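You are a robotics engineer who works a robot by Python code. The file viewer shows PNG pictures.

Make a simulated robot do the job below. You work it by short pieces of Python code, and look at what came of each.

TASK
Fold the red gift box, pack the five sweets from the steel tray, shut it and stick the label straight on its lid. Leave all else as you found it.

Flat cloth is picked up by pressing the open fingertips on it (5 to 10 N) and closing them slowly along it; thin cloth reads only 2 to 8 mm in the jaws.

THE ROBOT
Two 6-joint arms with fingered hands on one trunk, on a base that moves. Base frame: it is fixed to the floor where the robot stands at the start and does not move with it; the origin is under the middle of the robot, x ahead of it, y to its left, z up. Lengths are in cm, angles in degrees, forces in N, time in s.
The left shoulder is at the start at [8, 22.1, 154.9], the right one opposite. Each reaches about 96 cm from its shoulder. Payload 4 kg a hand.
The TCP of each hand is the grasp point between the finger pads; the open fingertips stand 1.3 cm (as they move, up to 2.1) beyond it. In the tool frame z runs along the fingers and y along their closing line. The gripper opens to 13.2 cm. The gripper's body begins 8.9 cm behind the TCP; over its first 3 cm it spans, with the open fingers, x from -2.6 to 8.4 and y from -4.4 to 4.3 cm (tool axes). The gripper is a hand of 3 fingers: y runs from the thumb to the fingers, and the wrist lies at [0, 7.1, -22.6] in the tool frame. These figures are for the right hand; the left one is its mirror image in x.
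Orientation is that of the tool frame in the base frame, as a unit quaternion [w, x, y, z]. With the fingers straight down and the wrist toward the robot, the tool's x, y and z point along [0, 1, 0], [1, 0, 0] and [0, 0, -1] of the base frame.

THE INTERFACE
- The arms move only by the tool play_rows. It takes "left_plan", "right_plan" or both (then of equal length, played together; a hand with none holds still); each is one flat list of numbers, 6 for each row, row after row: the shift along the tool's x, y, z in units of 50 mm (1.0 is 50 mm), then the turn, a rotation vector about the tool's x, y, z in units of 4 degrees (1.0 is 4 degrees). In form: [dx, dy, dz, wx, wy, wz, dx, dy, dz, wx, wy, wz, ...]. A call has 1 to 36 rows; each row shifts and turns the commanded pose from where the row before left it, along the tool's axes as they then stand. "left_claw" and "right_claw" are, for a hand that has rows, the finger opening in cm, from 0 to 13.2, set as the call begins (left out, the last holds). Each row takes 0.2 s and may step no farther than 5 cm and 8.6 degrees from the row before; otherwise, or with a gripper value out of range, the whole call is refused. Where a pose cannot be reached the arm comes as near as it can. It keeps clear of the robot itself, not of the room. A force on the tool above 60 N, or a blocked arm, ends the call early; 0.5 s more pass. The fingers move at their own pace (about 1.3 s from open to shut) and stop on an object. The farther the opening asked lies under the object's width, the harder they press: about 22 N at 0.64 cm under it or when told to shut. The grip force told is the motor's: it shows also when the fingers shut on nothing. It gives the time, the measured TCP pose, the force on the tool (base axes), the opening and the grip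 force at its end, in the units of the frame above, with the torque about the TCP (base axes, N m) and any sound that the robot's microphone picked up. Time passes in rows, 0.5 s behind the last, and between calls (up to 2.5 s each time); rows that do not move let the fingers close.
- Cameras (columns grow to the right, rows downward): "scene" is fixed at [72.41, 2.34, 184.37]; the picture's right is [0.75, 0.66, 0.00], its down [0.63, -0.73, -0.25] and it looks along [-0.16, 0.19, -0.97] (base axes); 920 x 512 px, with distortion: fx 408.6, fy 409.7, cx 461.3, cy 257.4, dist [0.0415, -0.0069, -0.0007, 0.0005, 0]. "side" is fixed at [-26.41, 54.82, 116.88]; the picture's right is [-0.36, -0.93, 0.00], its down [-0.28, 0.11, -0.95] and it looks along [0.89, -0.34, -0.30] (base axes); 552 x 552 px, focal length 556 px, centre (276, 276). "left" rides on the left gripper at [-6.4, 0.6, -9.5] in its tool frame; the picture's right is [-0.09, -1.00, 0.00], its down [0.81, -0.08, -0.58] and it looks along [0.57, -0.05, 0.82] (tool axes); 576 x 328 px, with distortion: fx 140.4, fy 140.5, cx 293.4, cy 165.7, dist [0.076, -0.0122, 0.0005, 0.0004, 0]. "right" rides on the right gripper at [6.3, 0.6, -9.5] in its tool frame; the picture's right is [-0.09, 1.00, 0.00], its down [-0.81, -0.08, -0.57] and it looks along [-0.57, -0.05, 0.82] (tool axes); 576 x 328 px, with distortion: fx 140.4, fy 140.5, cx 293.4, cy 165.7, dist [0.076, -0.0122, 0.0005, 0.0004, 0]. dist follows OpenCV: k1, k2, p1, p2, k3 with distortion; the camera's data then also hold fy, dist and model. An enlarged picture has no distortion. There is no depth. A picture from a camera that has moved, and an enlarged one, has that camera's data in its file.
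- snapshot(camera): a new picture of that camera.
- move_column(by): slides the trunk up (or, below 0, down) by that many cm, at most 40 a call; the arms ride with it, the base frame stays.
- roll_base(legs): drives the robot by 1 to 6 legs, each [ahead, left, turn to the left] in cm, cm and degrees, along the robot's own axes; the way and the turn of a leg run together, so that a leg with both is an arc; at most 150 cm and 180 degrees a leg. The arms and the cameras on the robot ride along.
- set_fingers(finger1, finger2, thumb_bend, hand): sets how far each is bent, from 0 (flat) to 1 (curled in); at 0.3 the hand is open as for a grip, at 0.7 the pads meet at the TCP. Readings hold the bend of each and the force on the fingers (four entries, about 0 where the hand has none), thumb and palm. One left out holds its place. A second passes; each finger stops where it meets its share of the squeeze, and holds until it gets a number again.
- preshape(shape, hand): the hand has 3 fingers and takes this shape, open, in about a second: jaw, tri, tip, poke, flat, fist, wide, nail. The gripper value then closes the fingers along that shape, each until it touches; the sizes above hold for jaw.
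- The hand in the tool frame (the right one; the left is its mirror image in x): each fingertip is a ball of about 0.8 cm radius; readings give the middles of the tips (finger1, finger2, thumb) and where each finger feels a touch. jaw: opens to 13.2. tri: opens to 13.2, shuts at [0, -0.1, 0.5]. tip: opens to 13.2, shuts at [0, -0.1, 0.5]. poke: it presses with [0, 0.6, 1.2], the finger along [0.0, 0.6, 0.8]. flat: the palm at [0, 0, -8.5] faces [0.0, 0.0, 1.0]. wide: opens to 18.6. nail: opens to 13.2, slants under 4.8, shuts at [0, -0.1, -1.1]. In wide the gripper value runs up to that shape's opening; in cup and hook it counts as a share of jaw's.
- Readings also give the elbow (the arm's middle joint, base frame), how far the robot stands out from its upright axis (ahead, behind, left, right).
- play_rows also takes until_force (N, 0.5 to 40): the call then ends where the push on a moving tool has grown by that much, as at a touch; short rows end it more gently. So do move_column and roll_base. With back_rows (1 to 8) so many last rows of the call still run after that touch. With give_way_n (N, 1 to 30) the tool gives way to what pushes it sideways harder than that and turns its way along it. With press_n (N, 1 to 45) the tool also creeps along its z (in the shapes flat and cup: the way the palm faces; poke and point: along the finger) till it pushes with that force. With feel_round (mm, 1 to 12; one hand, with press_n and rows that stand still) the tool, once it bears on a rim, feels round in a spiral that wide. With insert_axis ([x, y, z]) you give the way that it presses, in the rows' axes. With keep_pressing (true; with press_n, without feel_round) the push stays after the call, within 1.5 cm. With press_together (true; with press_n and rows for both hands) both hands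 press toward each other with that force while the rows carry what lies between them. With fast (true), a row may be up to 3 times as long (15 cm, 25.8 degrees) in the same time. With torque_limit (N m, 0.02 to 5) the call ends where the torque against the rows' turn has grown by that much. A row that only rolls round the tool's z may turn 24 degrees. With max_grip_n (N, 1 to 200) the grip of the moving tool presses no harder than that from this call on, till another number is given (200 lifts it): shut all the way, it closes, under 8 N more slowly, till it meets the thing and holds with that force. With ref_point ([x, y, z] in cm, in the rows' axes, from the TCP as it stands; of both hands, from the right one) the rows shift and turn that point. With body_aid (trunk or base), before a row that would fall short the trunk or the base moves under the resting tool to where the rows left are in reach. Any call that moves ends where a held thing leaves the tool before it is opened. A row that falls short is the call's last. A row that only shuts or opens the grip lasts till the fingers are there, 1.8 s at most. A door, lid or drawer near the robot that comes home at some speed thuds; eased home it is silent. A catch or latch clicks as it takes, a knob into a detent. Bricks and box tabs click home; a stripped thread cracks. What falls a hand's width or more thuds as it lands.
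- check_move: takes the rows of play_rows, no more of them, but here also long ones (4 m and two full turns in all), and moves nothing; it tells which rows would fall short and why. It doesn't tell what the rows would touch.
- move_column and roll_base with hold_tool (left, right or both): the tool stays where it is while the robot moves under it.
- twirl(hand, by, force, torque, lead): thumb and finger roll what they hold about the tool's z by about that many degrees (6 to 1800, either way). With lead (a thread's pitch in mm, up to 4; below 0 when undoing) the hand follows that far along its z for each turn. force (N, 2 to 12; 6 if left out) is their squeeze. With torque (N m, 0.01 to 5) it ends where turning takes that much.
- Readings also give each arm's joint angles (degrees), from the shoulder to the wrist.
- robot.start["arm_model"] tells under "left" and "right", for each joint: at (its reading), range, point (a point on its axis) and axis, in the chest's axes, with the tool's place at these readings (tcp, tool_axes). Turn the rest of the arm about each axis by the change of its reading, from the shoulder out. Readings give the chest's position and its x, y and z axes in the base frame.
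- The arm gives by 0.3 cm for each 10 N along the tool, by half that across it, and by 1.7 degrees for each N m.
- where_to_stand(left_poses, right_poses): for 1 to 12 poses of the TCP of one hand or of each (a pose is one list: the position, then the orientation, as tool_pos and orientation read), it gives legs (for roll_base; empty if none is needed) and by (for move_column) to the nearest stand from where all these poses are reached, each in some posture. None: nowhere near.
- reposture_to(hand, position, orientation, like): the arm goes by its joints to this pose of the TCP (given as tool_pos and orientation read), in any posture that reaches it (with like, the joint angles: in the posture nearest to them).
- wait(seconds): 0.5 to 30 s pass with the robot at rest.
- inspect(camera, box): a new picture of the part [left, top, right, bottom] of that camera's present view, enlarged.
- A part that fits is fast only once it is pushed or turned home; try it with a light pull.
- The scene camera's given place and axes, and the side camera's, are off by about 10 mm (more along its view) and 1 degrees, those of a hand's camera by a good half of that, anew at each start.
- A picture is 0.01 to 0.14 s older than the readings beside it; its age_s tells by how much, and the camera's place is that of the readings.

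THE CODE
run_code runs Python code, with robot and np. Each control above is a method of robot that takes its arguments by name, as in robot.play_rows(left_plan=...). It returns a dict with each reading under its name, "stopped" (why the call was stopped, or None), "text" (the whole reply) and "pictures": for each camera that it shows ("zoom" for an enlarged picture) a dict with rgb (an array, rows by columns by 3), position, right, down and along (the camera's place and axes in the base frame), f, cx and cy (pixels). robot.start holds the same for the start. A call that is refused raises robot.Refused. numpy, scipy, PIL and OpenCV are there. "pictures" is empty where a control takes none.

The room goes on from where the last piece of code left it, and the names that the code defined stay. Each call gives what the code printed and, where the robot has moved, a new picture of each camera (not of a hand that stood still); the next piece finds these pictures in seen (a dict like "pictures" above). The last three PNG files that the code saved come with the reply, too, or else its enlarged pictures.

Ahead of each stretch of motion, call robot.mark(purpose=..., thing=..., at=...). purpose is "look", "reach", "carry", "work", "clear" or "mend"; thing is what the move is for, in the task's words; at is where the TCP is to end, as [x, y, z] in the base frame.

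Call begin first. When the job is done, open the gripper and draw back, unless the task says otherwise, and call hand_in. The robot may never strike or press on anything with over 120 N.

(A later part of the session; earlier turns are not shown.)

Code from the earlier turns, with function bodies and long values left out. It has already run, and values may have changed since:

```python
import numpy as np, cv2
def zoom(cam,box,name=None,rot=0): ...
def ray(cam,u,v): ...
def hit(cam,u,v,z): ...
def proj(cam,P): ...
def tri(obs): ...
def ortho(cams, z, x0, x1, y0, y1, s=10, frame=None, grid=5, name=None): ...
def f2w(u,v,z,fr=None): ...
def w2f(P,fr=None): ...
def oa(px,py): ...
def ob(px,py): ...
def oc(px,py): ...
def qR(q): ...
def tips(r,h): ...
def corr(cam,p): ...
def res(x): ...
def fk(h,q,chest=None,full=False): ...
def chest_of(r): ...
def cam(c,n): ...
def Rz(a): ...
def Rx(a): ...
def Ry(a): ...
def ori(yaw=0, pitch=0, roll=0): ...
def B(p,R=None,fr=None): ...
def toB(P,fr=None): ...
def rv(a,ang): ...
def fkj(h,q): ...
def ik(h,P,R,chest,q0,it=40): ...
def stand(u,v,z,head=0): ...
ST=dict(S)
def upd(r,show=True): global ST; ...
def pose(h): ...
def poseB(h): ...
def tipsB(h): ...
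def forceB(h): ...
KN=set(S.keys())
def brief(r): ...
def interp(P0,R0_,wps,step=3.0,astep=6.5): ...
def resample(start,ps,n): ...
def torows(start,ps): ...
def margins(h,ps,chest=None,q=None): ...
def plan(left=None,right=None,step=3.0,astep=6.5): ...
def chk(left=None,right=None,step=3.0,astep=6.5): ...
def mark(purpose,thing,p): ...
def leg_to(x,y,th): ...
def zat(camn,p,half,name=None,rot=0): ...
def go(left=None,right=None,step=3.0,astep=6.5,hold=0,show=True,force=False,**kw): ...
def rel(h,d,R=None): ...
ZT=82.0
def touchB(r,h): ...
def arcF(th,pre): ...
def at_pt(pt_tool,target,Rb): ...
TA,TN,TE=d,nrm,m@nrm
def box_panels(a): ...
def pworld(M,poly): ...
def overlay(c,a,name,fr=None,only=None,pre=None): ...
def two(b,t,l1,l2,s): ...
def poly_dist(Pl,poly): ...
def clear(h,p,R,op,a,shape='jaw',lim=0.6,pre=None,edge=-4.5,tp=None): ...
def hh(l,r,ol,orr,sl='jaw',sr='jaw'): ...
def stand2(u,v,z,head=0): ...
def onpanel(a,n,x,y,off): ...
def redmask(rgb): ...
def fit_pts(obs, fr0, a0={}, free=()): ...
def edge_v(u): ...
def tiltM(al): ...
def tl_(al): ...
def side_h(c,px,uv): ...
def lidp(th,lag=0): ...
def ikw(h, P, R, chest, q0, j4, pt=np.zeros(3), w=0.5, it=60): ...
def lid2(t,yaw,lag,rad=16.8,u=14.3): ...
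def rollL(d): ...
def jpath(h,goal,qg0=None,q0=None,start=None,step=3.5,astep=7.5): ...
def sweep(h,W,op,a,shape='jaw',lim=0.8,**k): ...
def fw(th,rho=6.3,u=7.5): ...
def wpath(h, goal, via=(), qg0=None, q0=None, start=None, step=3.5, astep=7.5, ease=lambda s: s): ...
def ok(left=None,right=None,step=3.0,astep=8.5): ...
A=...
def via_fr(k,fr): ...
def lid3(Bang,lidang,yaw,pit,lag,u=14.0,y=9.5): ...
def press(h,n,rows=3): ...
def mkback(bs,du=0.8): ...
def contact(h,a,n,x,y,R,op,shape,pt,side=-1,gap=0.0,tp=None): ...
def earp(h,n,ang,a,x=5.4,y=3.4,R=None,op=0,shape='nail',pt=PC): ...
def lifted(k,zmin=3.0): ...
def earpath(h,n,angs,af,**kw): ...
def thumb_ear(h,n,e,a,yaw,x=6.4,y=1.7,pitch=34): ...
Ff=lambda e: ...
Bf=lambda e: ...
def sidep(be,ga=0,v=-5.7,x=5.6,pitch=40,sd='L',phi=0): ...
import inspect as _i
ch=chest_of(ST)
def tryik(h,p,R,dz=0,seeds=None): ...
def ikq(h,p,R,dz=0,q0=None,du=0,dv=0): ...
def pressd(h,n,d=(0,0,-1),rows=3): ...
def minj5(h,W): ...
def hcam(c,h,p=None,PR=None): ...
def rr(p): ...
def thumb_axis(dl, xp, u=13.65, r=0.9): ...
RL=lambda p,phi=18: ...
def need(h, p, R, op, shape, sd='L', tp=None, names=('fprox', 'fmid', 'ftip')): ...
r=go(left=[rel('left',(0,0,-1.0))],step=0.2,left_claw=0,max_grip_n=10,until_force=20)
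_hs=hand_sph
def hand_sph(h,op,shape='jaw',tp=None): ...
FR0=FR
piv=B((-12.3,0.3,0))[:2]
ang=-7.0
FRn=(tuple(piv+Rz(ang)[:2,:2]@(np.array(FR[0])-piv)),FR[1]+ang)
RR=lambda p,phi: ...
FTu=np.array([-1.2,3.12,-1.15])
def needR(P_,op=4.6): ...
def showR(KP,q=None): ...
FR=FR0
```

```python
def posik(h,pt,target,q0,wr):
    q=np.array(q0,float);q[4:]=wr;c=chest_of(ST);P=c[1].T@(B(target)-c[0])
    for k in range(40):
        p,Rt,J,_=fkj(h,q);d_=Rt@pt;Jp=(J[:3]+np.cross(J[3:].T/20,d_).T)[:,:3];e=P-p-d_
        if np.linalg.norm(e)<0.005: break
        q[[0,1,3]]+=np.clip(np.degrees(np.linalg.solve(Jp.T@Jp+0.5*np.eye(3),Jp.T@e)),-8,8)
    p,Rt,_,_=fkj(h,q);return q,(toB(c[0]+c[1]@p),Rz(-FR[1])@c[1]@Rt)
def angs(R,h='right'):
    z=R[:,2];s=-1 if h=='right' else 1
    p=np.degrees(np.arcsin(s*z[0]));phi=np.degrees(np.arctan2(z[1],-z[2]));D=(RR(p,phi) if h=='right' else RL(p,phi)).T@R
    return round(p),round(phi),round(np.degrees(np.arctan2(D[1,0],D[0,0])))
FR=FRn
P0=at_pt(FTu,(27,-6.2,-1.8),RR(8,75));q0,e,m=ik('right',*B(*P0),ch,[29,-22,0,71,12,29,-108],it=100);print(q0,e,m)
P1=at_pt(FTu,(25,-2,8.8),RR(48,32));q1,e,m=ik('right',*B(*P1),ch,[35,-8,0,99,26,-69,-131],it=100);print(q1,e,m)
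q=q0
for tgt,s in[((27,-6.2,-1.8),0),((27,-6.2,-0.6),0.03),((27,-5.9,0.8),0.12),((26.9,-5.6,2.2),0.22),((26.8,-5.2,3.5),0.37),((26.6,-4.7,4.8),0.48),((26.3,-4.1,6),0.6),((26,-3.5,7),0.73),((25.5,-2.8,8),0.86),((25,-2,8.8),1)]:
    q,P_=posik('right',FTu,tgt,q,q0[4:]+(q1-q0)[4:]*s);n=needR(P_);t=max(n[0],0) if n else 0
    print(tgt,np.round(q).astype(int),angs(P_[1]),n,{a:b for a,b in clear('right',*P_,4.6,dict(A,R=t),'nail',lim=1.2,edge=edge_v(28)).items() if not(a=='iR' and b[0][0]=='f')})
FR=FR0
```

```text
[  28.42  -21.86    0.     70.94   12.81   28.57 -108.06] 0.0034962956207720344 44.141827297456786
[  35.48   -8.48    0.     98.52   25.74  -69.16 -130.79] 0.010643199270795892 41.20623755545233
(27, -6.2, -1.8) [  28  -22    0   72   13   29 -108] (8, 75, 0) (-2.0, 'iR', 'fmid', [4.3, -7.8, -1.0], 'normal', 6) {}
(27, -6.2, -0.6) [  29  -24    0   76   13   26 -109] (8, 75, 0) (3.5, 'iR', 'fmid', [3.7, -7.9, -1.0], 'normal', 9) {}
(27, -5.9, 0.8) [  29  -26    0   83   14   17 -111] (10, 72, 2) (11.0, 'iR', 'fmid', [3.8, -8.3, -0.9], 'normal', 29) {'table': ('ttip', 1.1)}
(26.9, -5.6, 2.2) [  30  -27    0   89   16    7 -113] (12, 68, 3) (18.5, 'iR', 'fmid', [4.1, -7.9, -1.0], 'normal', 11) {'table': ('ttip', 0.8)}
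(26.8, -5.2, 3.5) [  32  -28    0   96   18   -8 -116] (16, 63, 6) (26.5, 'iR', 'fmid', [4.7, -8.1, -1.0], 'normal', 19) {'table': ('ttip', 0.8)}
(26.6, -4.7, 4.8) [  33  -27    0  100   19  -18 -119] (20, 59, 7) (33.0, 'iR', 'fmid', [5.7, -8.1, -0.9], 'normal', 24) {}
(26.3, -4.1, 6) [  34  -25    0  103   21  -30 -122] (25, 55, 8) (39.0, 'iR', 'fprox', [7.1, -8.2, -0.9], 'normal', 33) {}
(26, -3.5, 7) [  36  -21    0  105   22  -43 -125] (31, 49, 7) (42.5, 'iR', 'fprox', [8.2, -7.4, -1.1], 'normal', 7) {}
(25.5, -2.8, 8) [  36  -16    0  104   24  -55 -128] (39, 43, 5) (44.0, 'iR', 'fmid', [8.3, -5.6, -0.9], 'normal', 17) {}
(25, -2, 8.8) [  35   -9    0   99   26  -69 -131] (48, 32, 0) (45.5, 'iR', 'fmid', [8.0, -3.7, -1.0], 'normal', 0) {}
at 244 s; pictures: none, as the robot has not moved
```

```python
pr,Rr=poseB('right')
Wr=[(pr+np.array([0.3,0,1.6]),Rr),(pr+np.array([3.5,-1.5,3.5]),Rr),(pr+np.array([8,-4.5,4]),Rr)]
print(sweep('right',Wr[1:],6.0,A,'jaw',lim=1.0,tp=ST['right_fingertips']))
mark('clear','right ears of the box',Wr[-1][0])
r=go(left=[rel('left',(0,0,0.3))],right=Wr,step=1.8,left_claw=0,max_grip_n=200)
r=robot.preshape(shape='nail',hand='right');upd(r)
zs=zat('scene',(3,0,5),85,'/tmp/zs.png')
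overlay(zs,A,'/tmp/zs_o.png',only=['base','F','B','FR','BR','R','iR','L'])
```

```text
{}
t 244.6 stopped: stopped in row 3 (right hand): the held thing left the tool; the commanded pose is now the measured one
  left tcp [-11.69   0.51   0.2 ] F [ 0.41 -0.45  2.4 ] open 0.84 grip 22.3 ff [10.3, 6.9, 0.0, 0.1, 16.6, 0.0] q [ -26   10    0   79  -35 -106  -62]
  right tcp [11.07 -2.1  10.57] F [-0.98  0.8  -0.7 ] open 6.11 grip 0.1 ff [0.1, 0.0, 0.0, 0.1, 0.0, 0.1] q [ 23   4   0  71 -96  77 -13]
    left_touch : [[-1.22, -0.18, -1.02], [1.02, -0.22, -1.04], [0.03, -1.11, -1.33]]
    left joints allow a turn about the tool's z of : [100.0, -20.0]
    right joints allow a turn about the tool's z of : [110.0, -70.0]
    stopped in row 3 (right hand) : the held thing left the tool; the commanded pose is now the measured one
t 245.5 stopped: None
  left tcp [-11.7    0.53   0.2 ] F [-0.02  1.53  3.1 ] open 0.83 grip 22.1 ff [10.5, 6.8, 0.1, 0.1, 16.3, 0.1] q [ -26   10    0   79  -35 -106  -62]
  right tcp [11.04 -2.1  10.54] F [-0.45 -0.41  0.7 ] open 13.07 grip 0.1 ff [0.0, 0.1, 0.0, 0.0, 0.1, 0.1] q [ 23   4   0  71 -96  77 -13]
    left_touch : [[-1.22, -0.19, -0.96], [1.06, -0.17, -1.11], [0.0, -1.12, -1.37]]
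at 246 s; pictures: scene, right, side, zs.png, zs_o.png
```

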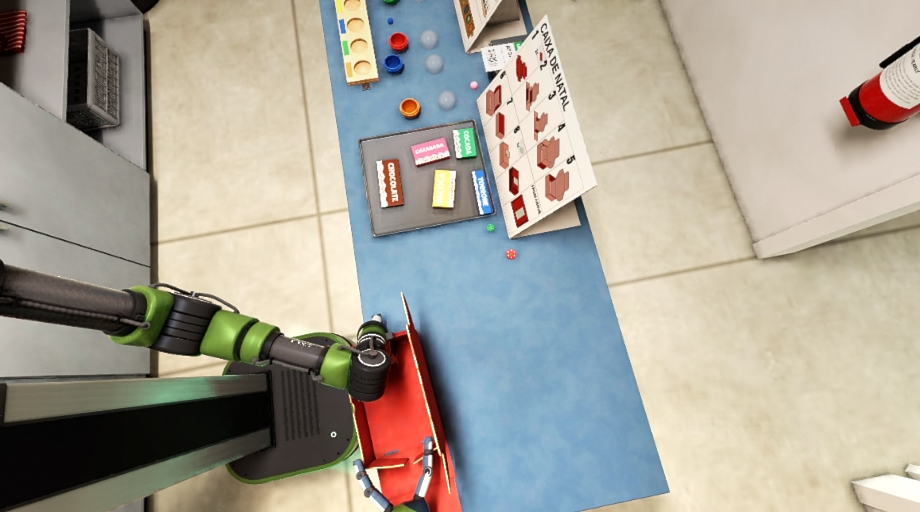

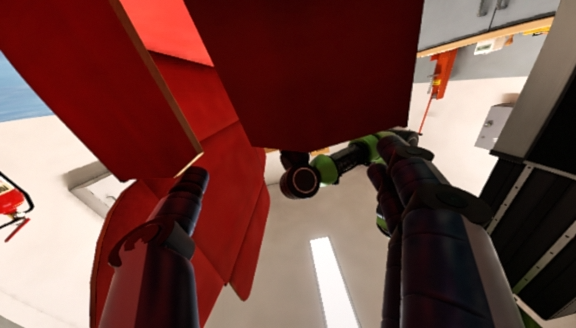

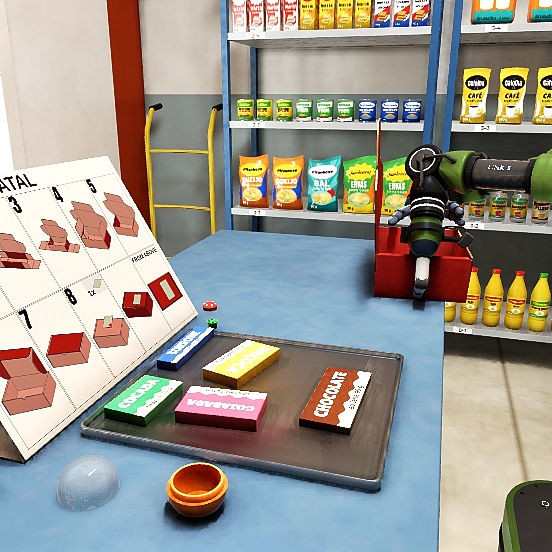

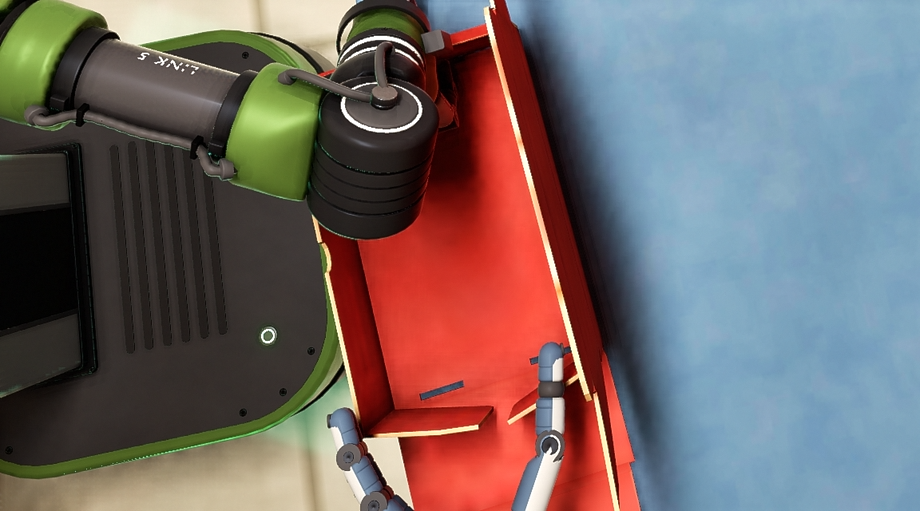

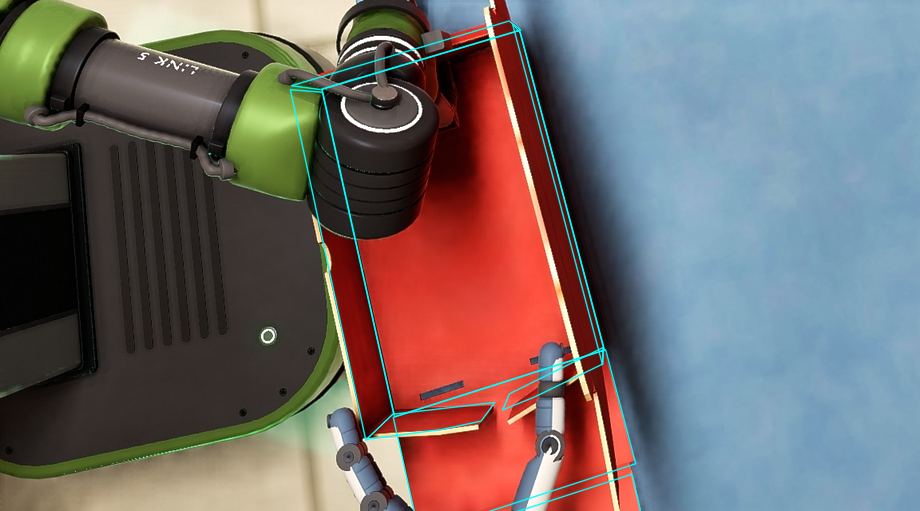

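```python
A.update(B=87,F=87,FR=78,BR=73)
pr,Rr=poseB('right')
Pp=at_pt(FTu,(27,-10.6,-2.2),RR(8,75))
Wn=[((18.5,-2.5,13.0),RR(68,88)),((26,-9.0,9.5),RR(36,82)),((29.5,-11.0,3),RR(16,77)),Pp]
Wr=[(pr+np.array([2.0,-0.6,1.6]),Rr)]+[via_fr(k,FRn) for k in Wn]
ps=plan(right=Wr,step=2.6,astep=7)['right'];print(margins('right',ps),minj5('right',Wr))
def sweepfr(h,ps,op,a,fr,shape,lim=1.5):
    global FR
    F0=FR;FR=fr;o={}
    for i,(P,R) in enumerate(ps):
        for n,v in clear(h,toB(P),Rz(-FR[1])@R,op,a,shape,lim=lim,edge=edge_v(toB(P)[0])).items():
            if n not in o or v[1]<o[n][1]: o[n]=v+(i,)
    FR=F0;return o
print(sweepfr('right',ps[:5],13.2,A,FR,'nail'),sweepfr('right',ps[1:],4.6,A,FR,'nail'),sweepfr('right',ps[5:],4.6,A,FRn,'nail'))
pl,Rl=poseB('left');c0=np.array([-12.3,0.3,0]);n=len(ps)
Wl=[(pl,Rl)]*6+[(c0+Rz(t)@(pl-c0)+np.array([0,0,0.08]),Rz(t)@Rl) for t in np.linspace(0,-7,n-6+1)[1:]]
print(ok(left=Wl,right=Wr))
```

```text
{'margin': np.float64(33.6), 'at': 14, 'n': 18, 'err': np.float64(0.02), 'dq': np.float64(21.0), 'q': array([ 41, -26,   0,  73, -12,  31, -89])} (np.float64(31.1), np.float64(20.6), 15)
{} {} {}
(False, "right hand would fall short: row 9, 10, 11, 12, 13, 14, 15 (row 9: the arm would meet the robot's body; short by 1.0 cm and 3.0 degrees; the last pose is in reach with the trunk moved by 5.0 cm; with ")
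at 246 s; pictures: scene, side
```

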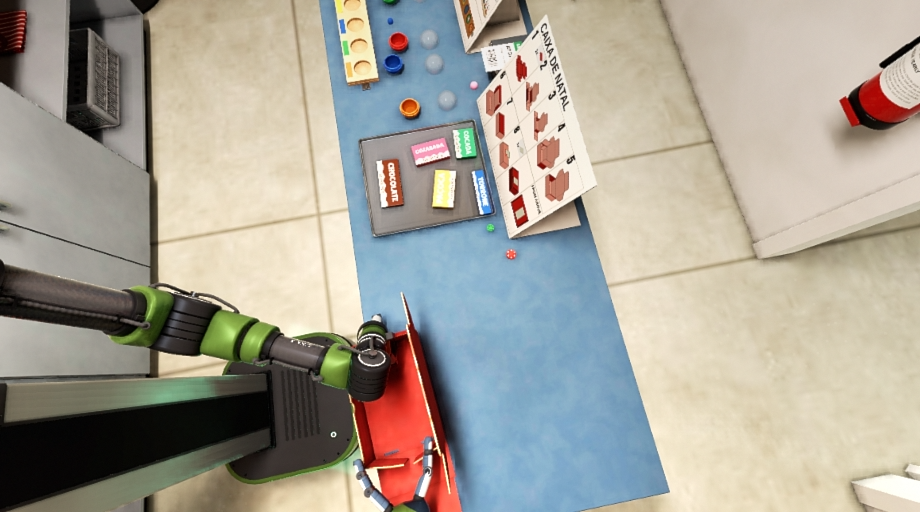

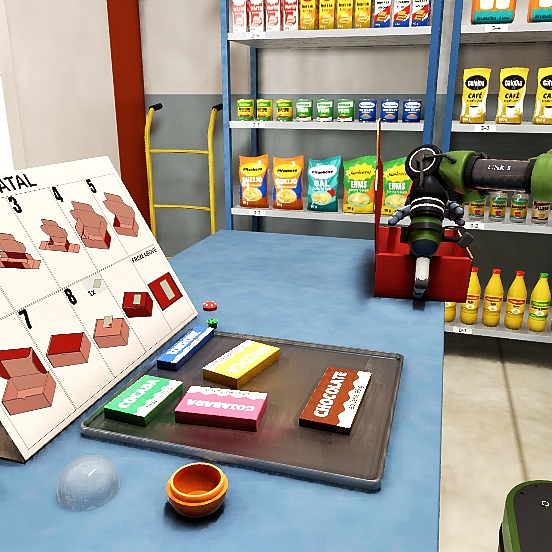

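```python
def okshift(h,W,d,step=4.5,astep=8.5):
    # reach test as if the robot stood shifted by d (box frame)
    d=np.array(d,float);p,R=poseB(h)
    Ws=[(p-d,R)]+[(np.array(w[0])-d,w[1]) for w in W]
    ps=plan(**{h:Ws},step=step,astep=astep)[h];n=len(ps)
    if n>36: ps=resample(pose(h),ps,36)
    t=robot.check_move(**{h+'_plan':torows(pose(h),ps)})['text'].split('\n')[0]
    return n,t[:170]
FR=FRn
P0=at_pt(FTu,(27,-6.2,-1.8),RR(8,75))
LK=[((27,-6.2,-0.6),8,75),((27,-6.1,0.8),10,72),((26.9,-5.8,2.2),12,68),((26.8,-5.5,3.5),16,63),((26.6,-4.9,4.8),20,59),((26.3,-4.2,6),25,55),((26,-3.5,7),31,49),((25.5,-2.8,8),39,43),((25,-2,8.8),48,32)]
WLk=[at_pt(FTu,t,RR(p,phi)) for t,p,phi in LK]
FR=FR0
Wall=Wr+[via_fr(k,FRn) for k in [P0]+WLk[:3]]
for d in[(0,0,0),(0,0,5),(0,0,7),(0,-5,0),(0,-8,0),(0,-5,4),(4,0,4)]:
    print(d,okshift('right',Wall,d))
```

```text
(0, 0, 0) (19, "right hand would fall short: row 9, 10, 11, 12, 13 (row 9: the arm would meet the robot's body; short by 2.3 cm and 7.0 degrees; the last pose is in reach with the trunk ")
(0, 0, 5) (20, 'every row is in reach')
(0, 0, 7) (20, 'every row is in reach')
(0, -5, 0) (20, "right hand would fall short: row 11, 12, 13, 14 (row 11: the arm would meet the robot's body; short by 1.6 cm and 5.0 degrees; another posture of the arm reaches the last")
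(0, -8, 0) (20, "right hand would fall short: row 12, 13, 14 (row 12: the arm would meet the robot's body; short by 1.5 cm and 4.0 degrees; another posture of the arm reaches the last pos")
(0, -5, 4) (20, "right hand would fall short: row 12, 13, 14 (row 12: the arm would meet the robot's body; short by 1.0 cm and 3.0 degrees; another posture of the arm reaches the last pos")
(4, 0, 4) (20, "right hand would fall short: row 10, 11, 12, 13, 14 (row 10: the arm would meet the robot's body; short by 2.4 cm and 8.0 degrees; the last pose is in reach with the trun")
at 246 s; pictures: scene, side
```

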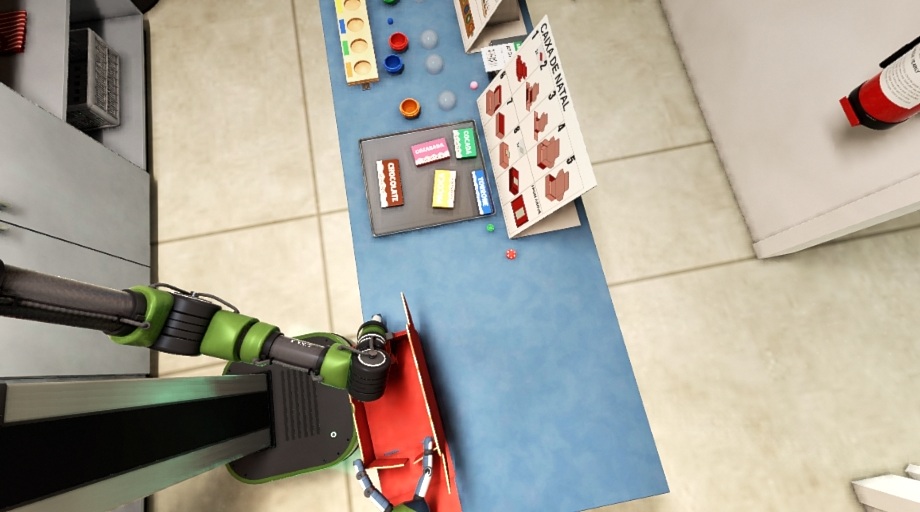

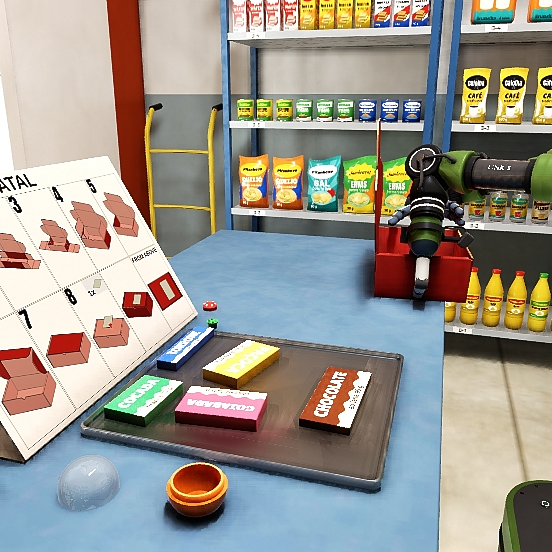

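```python
mark('reach','right side wall of the box',toB(B(*Pp,FRn)[0]))
r=robot.move_column(by=6,hold_tool='left');upd(r);ch=chest_of(ST)
pr,Rr=poseB('right')
Wn=[((19,-3,15.0),RR(68,88)),((26,-9.0,10),RR(36,82)),((29.5,-11.0,3),RR(16,77)),Pp]
Wr=[via_fr(k,FRn) for k in Wn]
ps=plan(right=Wr,step=2.6,astep=7)['right'];print(margins('right',ps),minj5('right',Wr))
print(sweepfr('right',ps[:3],13.2,A,FR,'nail'),sweepfr('right',ps,4.6,A,FR,'nail'),sweepfr('right',ps[3:],4.6,A,FRn,'nail'))
pl,Rl=poseB('left');n=len(ps)
Wl=[(pl,Rl)]*4+[(c0+Rz(t)@(pl-c0)+np.array([0,0,0.05]),Rz(t)@Rl) for t in np.linspace(0,-7,n-4+1)[1:]]
print(ok(left=Wl,right=Wr,step=2.6,astep=7))
```

```text
t 247.3 stopped: None
  left tcp [-11.69   0.53   0.18] F [0.05 0.86 5.2 ] open 0.83 grip 21.9 ff [10.5, 6.9, 0.0, 0.1, 18.3, 0.1] q [-26  12   0  66 -33 -97 -56]
  right tcp [10.85 -1.99 16.37] F [ 0.38 -0.23  0.4 ] open 13.07 grip 0.2 ff [0.0, 0.1, 0.0, 0.0, 0.1, 0.0] q [ 23   3   0  71 -96  77 -13]
    left_touch : [[-1.24, -0.19, -0.97], [1.09, -0.17, -1.14], [-0.01, -1.11, -1.41]]
{'margin': np.float64(40.2), 'at': 12, 'n': 17, 'err': np.float64(0.01), 'dq': np.float64(16.6), 'q': array([ 41, -17,   0,  51, -10,  43, -93])} (np.float64(40.9), np.float64(16.6), 14)
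{} {} {}
(True, 'every row is in reach')
at 247 s; pictures: scene, right, side
```

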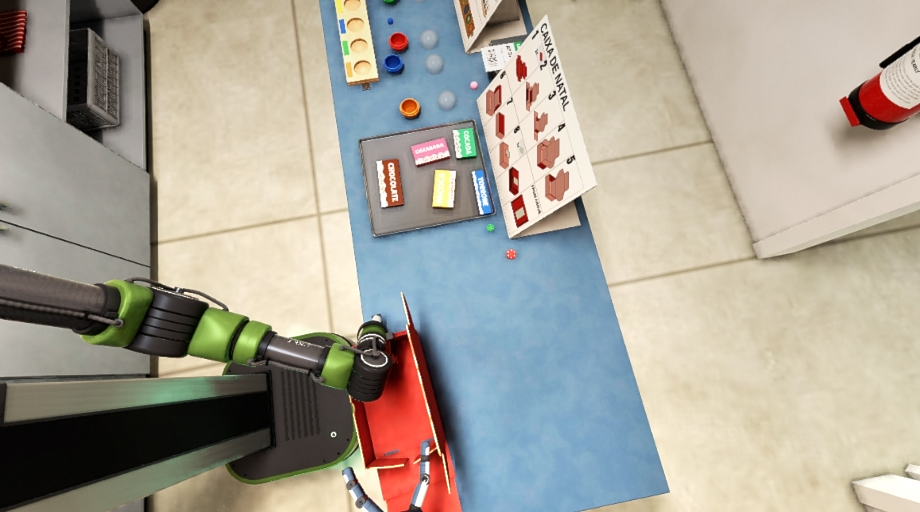

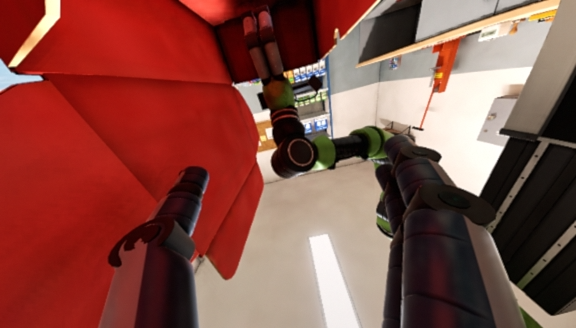

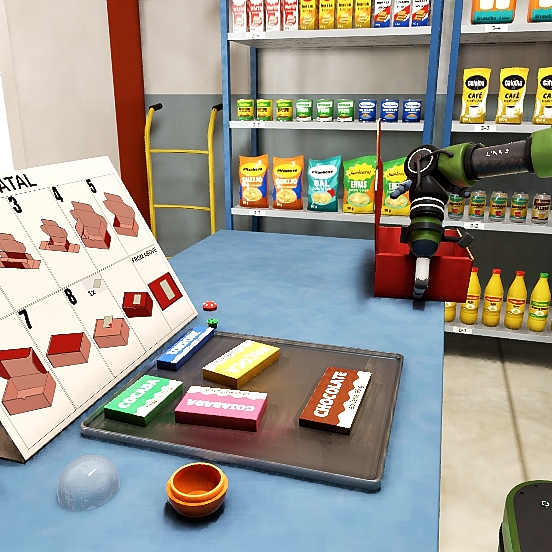

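```python
Wl=[(pl+np.array([0,0,0.12]),Rl)]*4+[(c0+Rz(t)@(pl-c0)+np.array([0,0,0.15]),Rz(t)@Rl) for t in np.linspace(0,-7,n-4+1)[1:]]
r=go(left=Wl,right=Wr,step=2.6,astep=7,right_claw=4.6)
FR=FRn
zs=zat('scene',(6,0,3),85,'/tmp/zs.png')
overlay(zs,A,'/tmp/zs_o.png',only=['base','F','B','FR','BR','R','iR','L'])
cr=hcam(robot.snapshot(camera='right')['pictures']['right'],'right')
overlay(cr,A,'/tmp/cr_o.png',only=['FR','BR','R','iR'])
print(tipsB('right'))
```

```text
t 252.3 stopped: None
  left tcp [-11.79   0.11   0.23] F [-0.8   0.32 -0.8 ] open 0.75 grip 22.1 ff [9.6, 6.8, 0.1, 0.0, 16.4, 0.0] q [-27  10   0  68 -35 -94 -61]
  right tcp [ 28.72 -14.43  -3.82] F [ 0.1  -0.53 -0.2 ] open 4.62 grip 0.1 ff [0.1, 0.1, 0.0, 0.1, 0.0, 0.0] q [ 44 -16   0  50 -13  45 -91]
    left_touch : [[-1.43, -0.27, -0.97], [1.09, -0.2, -1.17], [0.03, -1.05, -1.34]]
    left joints allow a turn about the tool's z of : [100.0, -250.0]
    right joints allow a turn about the tool's z of : [30.0, -30.0]
[[ 27.31 -11.13  -4.63]
 [ 27.28 -10.43  -2.29]
 [ 33.54 -10.07  -3.63]]
at 252 s; pictures: scene, right, left, side, zs.png, zs_o.png, cr_o.png
```

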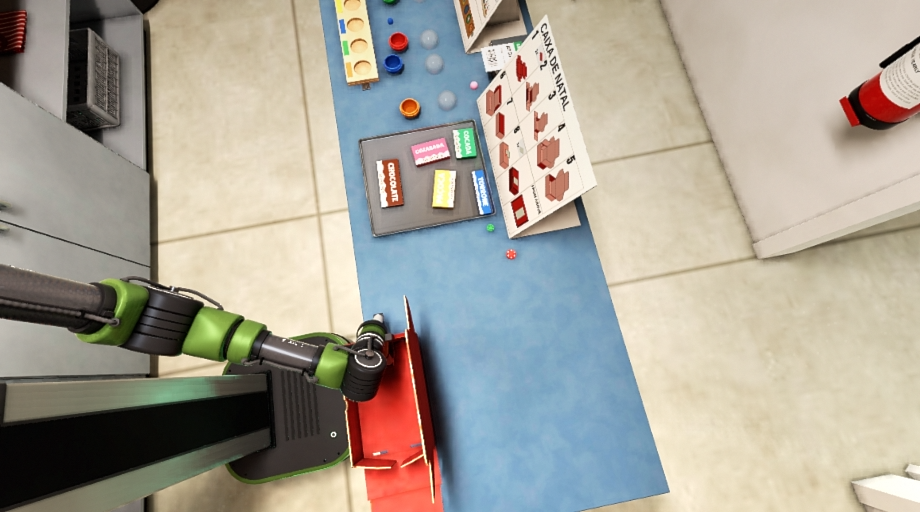

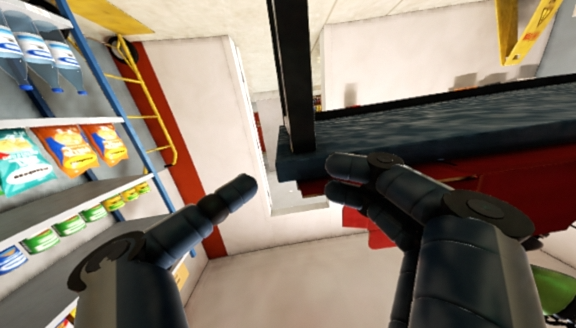

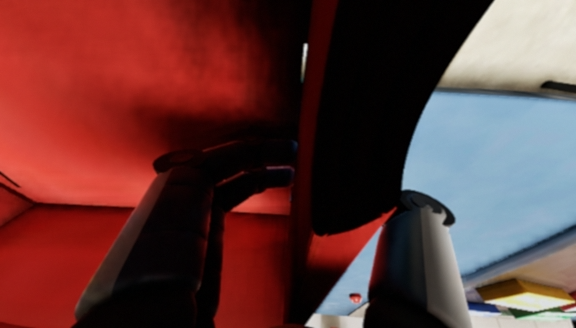

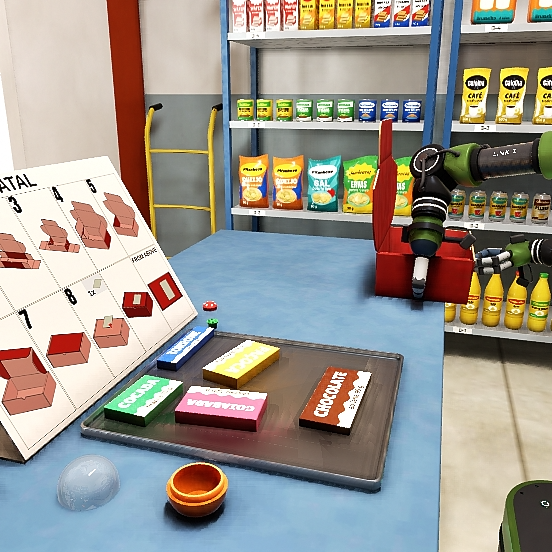

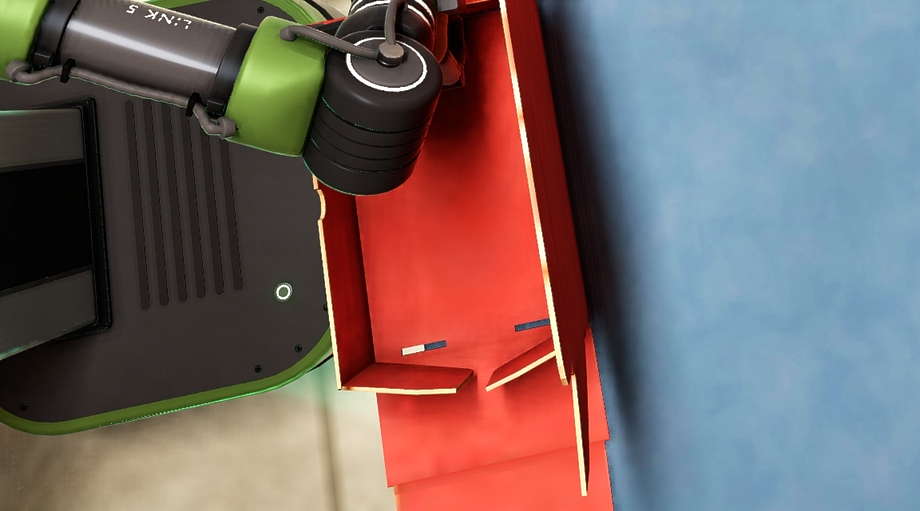

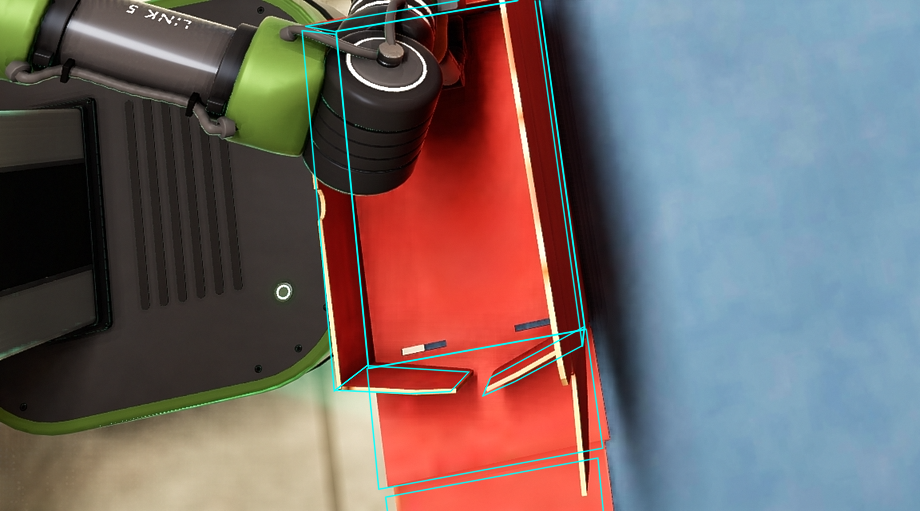

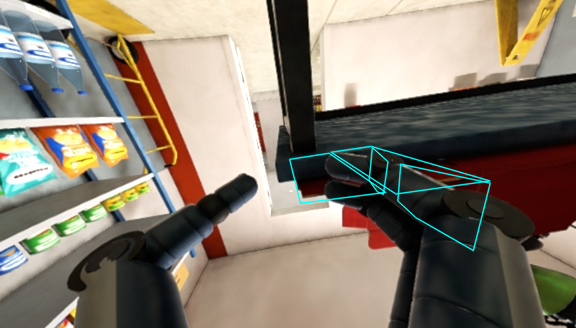

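```python
obs=[(zs,('FR',0,-7.9,0),(342,388)),(zs,('FR',7.75,-6.3,0),(456,391)),(zs,('FR',7.75,-.3,0),(472,371)),(zs,('BR',7.75,6.3,0),(488,389)),(zs,('base',12,-4.35),(424.5,347.5)),(zs,('R',8.25,-8.35),(387,487)),(zs,('R',8.25,8.35),(609,439)),(zs,('F',0,-8.1,0),(318,204))]
cs=cam(robot.snapshot(camera='side')['pictures']['side'],'side')
fr1,a1=fit_pts(obs,FR,A,free=('F','FR','BR'))
d=toB(np.r_[fr1[0],ZT]);print(d)
pl,Rl=poseB('left');print('left wall centre by the fingertips',tipsB('left'))
zd=zat('side',(-12,0,5),60,'/tmp/zd.png')
overlay(zd,a1,'/tmp/zd_o.png',fr=fr1,only=['L','F','B'])
```

```text
fit [ 63.04 -13.17] -37.8 {'B': 87.0, 'F': 87.3, 'lid': 0.5, 'FL': 90.0, 'FR': 75.6, 'dR': 6.0, 'BR': 73.3, 'BL': 90.0, 'L': 90.0, 'iL': 180.0, 'R': 0.0, 'iR': 0.0} res 0.13
[-0.27  0.04  0.  ]
left wall centre by the fingertips [[-11.42  -1.09   1.48]
 [-11.41   1.36   1.34]
 [-13.52   0.2    1.61]]
at 252 s; pictures: zd.png, zd_o.png
```

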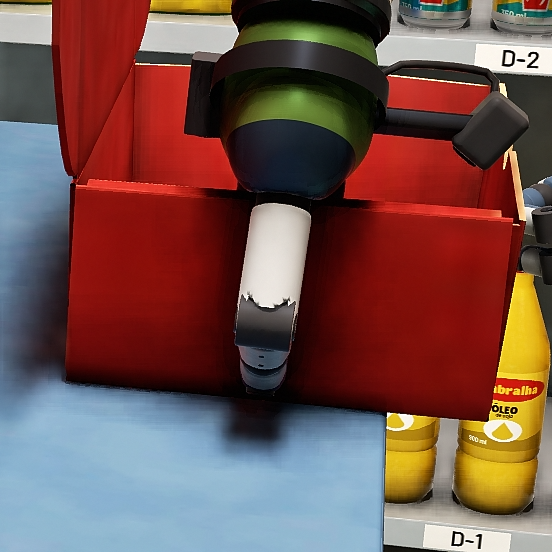

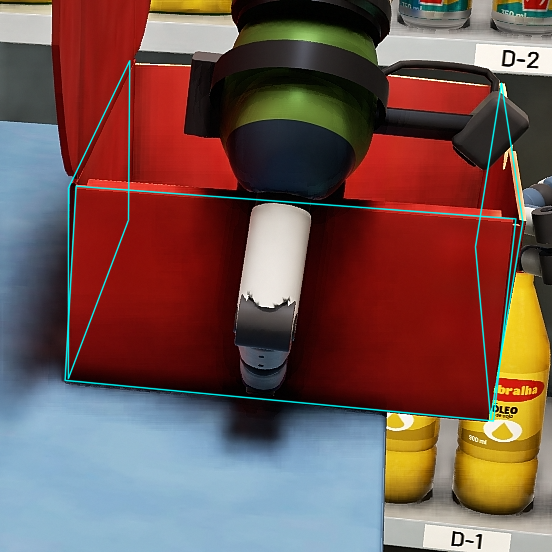

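```python
FR=fr1;A.update(a1)
print([round(edge_v(u),2) for u in(-12.6,0,12.6,27)])
pl,Rl=poseB('left');Rs=RL(-1.5,0.5)
Wl=[(pl+np.array([0,0,0.8]),Rl),(pl+np.array([0.3,0.3,2.2]),Rl),((-11.2,0.8,2.7),Rs),((-11.1,0.8,2.7),Rs),((-11.1,0.8,2.5),Rs),((-11.1,0.8,2.0),Rs),((-11.1,0.8,1.8),Rs)]
P0=at_pt(FTu,(27,-6.2,-1.8),RR(8,75))
print(clear('left',*Wl[-1],13.2,A,'jaw',lim=1.2),clear('right',*P0,4.6,A,'nail',lim=1.2,edge=edge_v(27)))
mark('work','base of the box (hold it down)',Wl[-1][0])
r=go(left=Wl,right=[P0],left_claw=13.2)
r=pressd('left',16,rows=5)
print(tipsB('left'),touchB(r,'left'),tipsB('right'))
zs=zat('scene',(6,0,3),85,'/tmp/zs.png')
overlay(zs,A,'/tmp/zs_o.png',only=['base','F','B','FR','BR','R','iR','L'])
```

```text
[np.float64(-4.36), np.float64(-4.37), np.float64(-4.39), np.float64(-4.41)]
{'base': ('ftip', 0.0), 'table': ('ftip', 0.3)} {'iR': ('fmid', 0.4), 'table': ('ttip', 0.5)}
t 254.7 stopped: None
  left tcp [-11.1    0.96   1.91] F [ 0.54 -0.21 -0.2 ] open 13.21 grip 0.0 ff [0.0, 0.0, 0.0, 0.0, 0.1, 0.0] q [-28  13   0  67 -37 -99 -62]
  right tcp [29.85 -4.85 -3.3 ] F [0.04 0.28 0.2 ] open 4.62 grip 0.1 ff [0.0, 0.0, 0.1, 0.0, 0.1, 0.0] q [  29  -13    0   50    7   40 -102]
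    left joints allow a turn about the tool's z of : [100.0, -50.0]
    right joints allow a turn about the tool's z of : [30.0, -30.0]
t 256.4 stopped: None
  left tcp [-11.08   1.05   1.36] F [-3.53 -1.98 12.8 ] open 13.1 grip 0.0 ff [9.7, 3.3, 0.0, 0.1, 0.3, 0.1] q [-27  13   0  67 -36 -97 -62]
  right tcp [29.86 -5.   -3.31] F [-0.46 -1.37 -0.4 ] open 4.62 grip 0.0 ff [0.0, 0.0, 0.0, 0.1, 0.0, 0.1] q [  28  -12    0   50    7   40 -103]
    left_mean force : [-3.46, 1.17, 11.11]
    left_still pressing with : 16
    left_touch : [[-1.29, 7.93, 0.95], [1.13, 7.49, 1.11], [-0.01, -7.46, 1.33]]
    right_mean force : [0.0, -0.11, -0.09]
    left joints allow a turn about the tool's z of : [100.0, -240.0]
[[ -3.63  -0.2    1.09]
 [ -3.47   2.17   0.91]
 [-18.58   1.16   0.96]] [array([-3.15, -0.31,  0.45]), array([-3.57,  2.12,  0.32]), array([-18.53,   1.14,  -0.02])] [[26.94 -6.8  -4.09]
 [26.93 -6.06 -1.75]
 [33.18 -5.78 -3.13]]
at 256 s; pictures: scene, right, left, side, zs.png, zs_o.png
```

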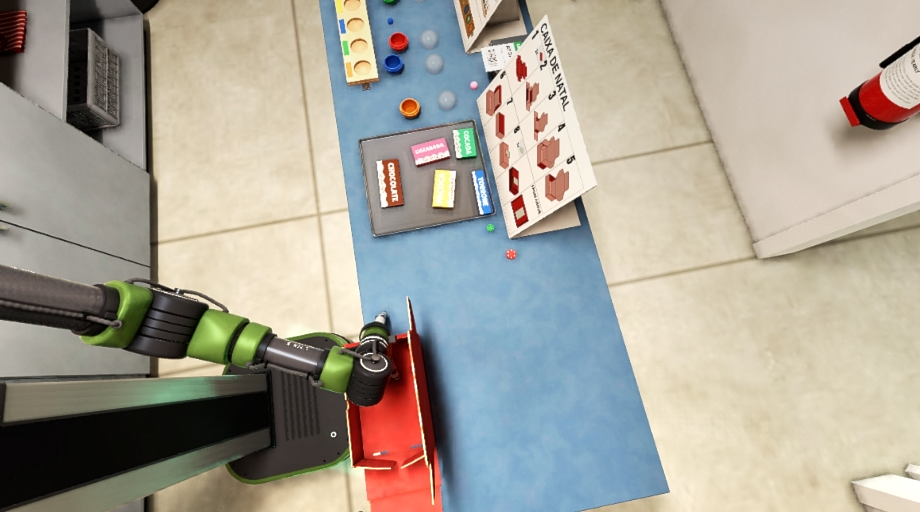

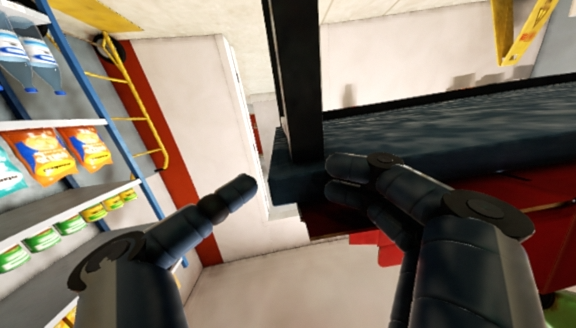

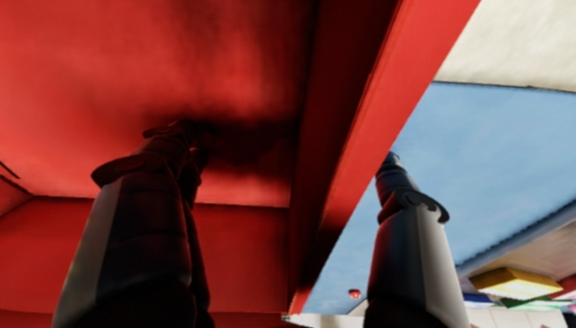

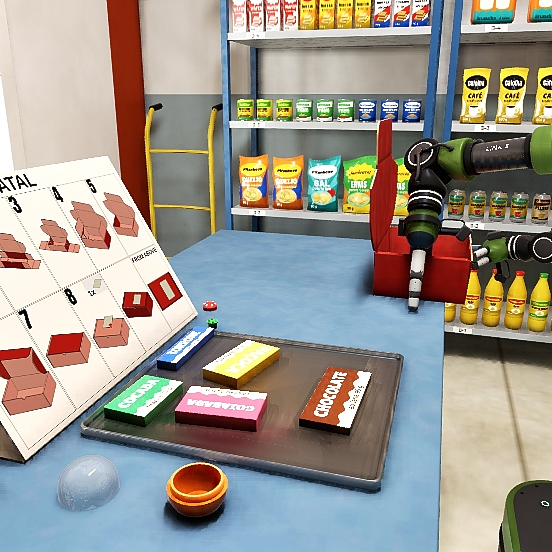

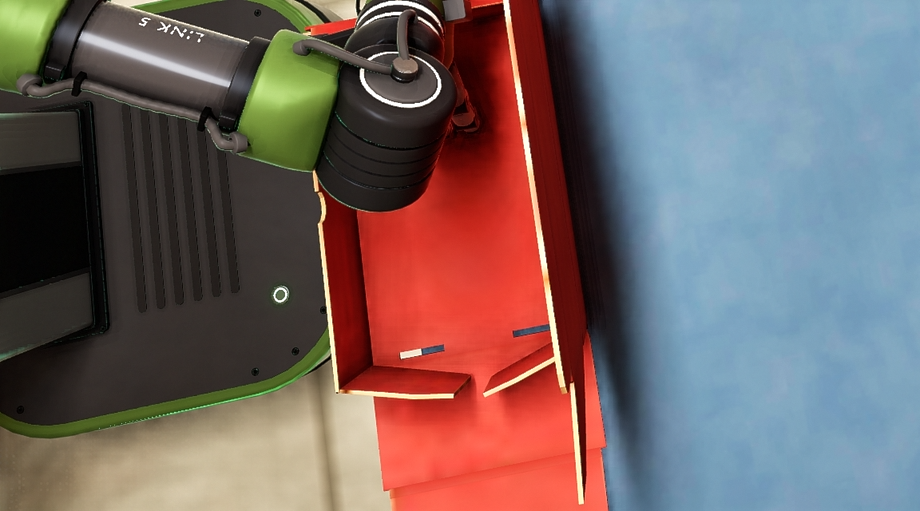

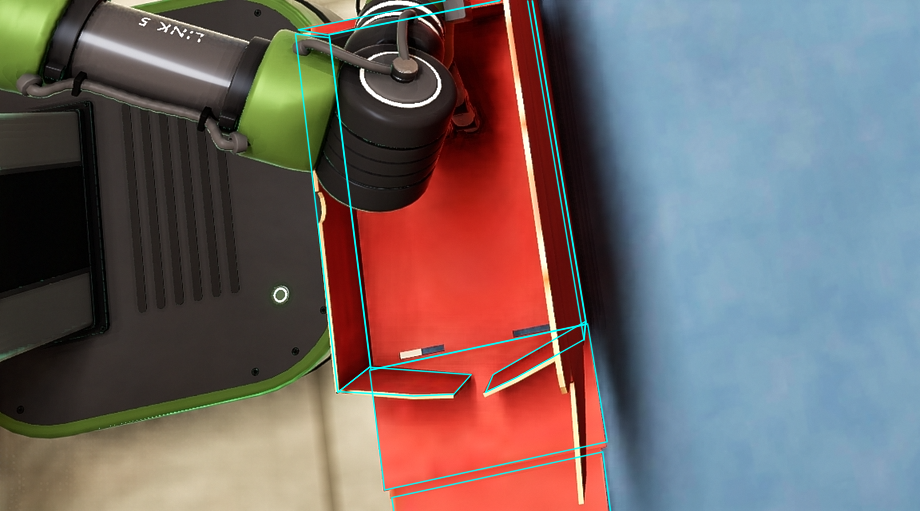

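```python
zd=zat('side',(-12,0,5),60,'/tmp/zd.png')
overlay(zd,A,'/tmp/zd_o.png',only=['L','F','B'])
print(proj(zd,[B(onpanel(A,'L',x,y,-0.125)) for x,y in((0,8.35),(0,-8.35),(-8.25,8.35),(-8.25,-8.35))]))
```

```text
[[ 59.7  380.88]
 [488.44 421.54]
 [ 70.69 186.59]
 [510.86 219.25]]
at 256 s; pictures: zd.png, zd_o.png
```

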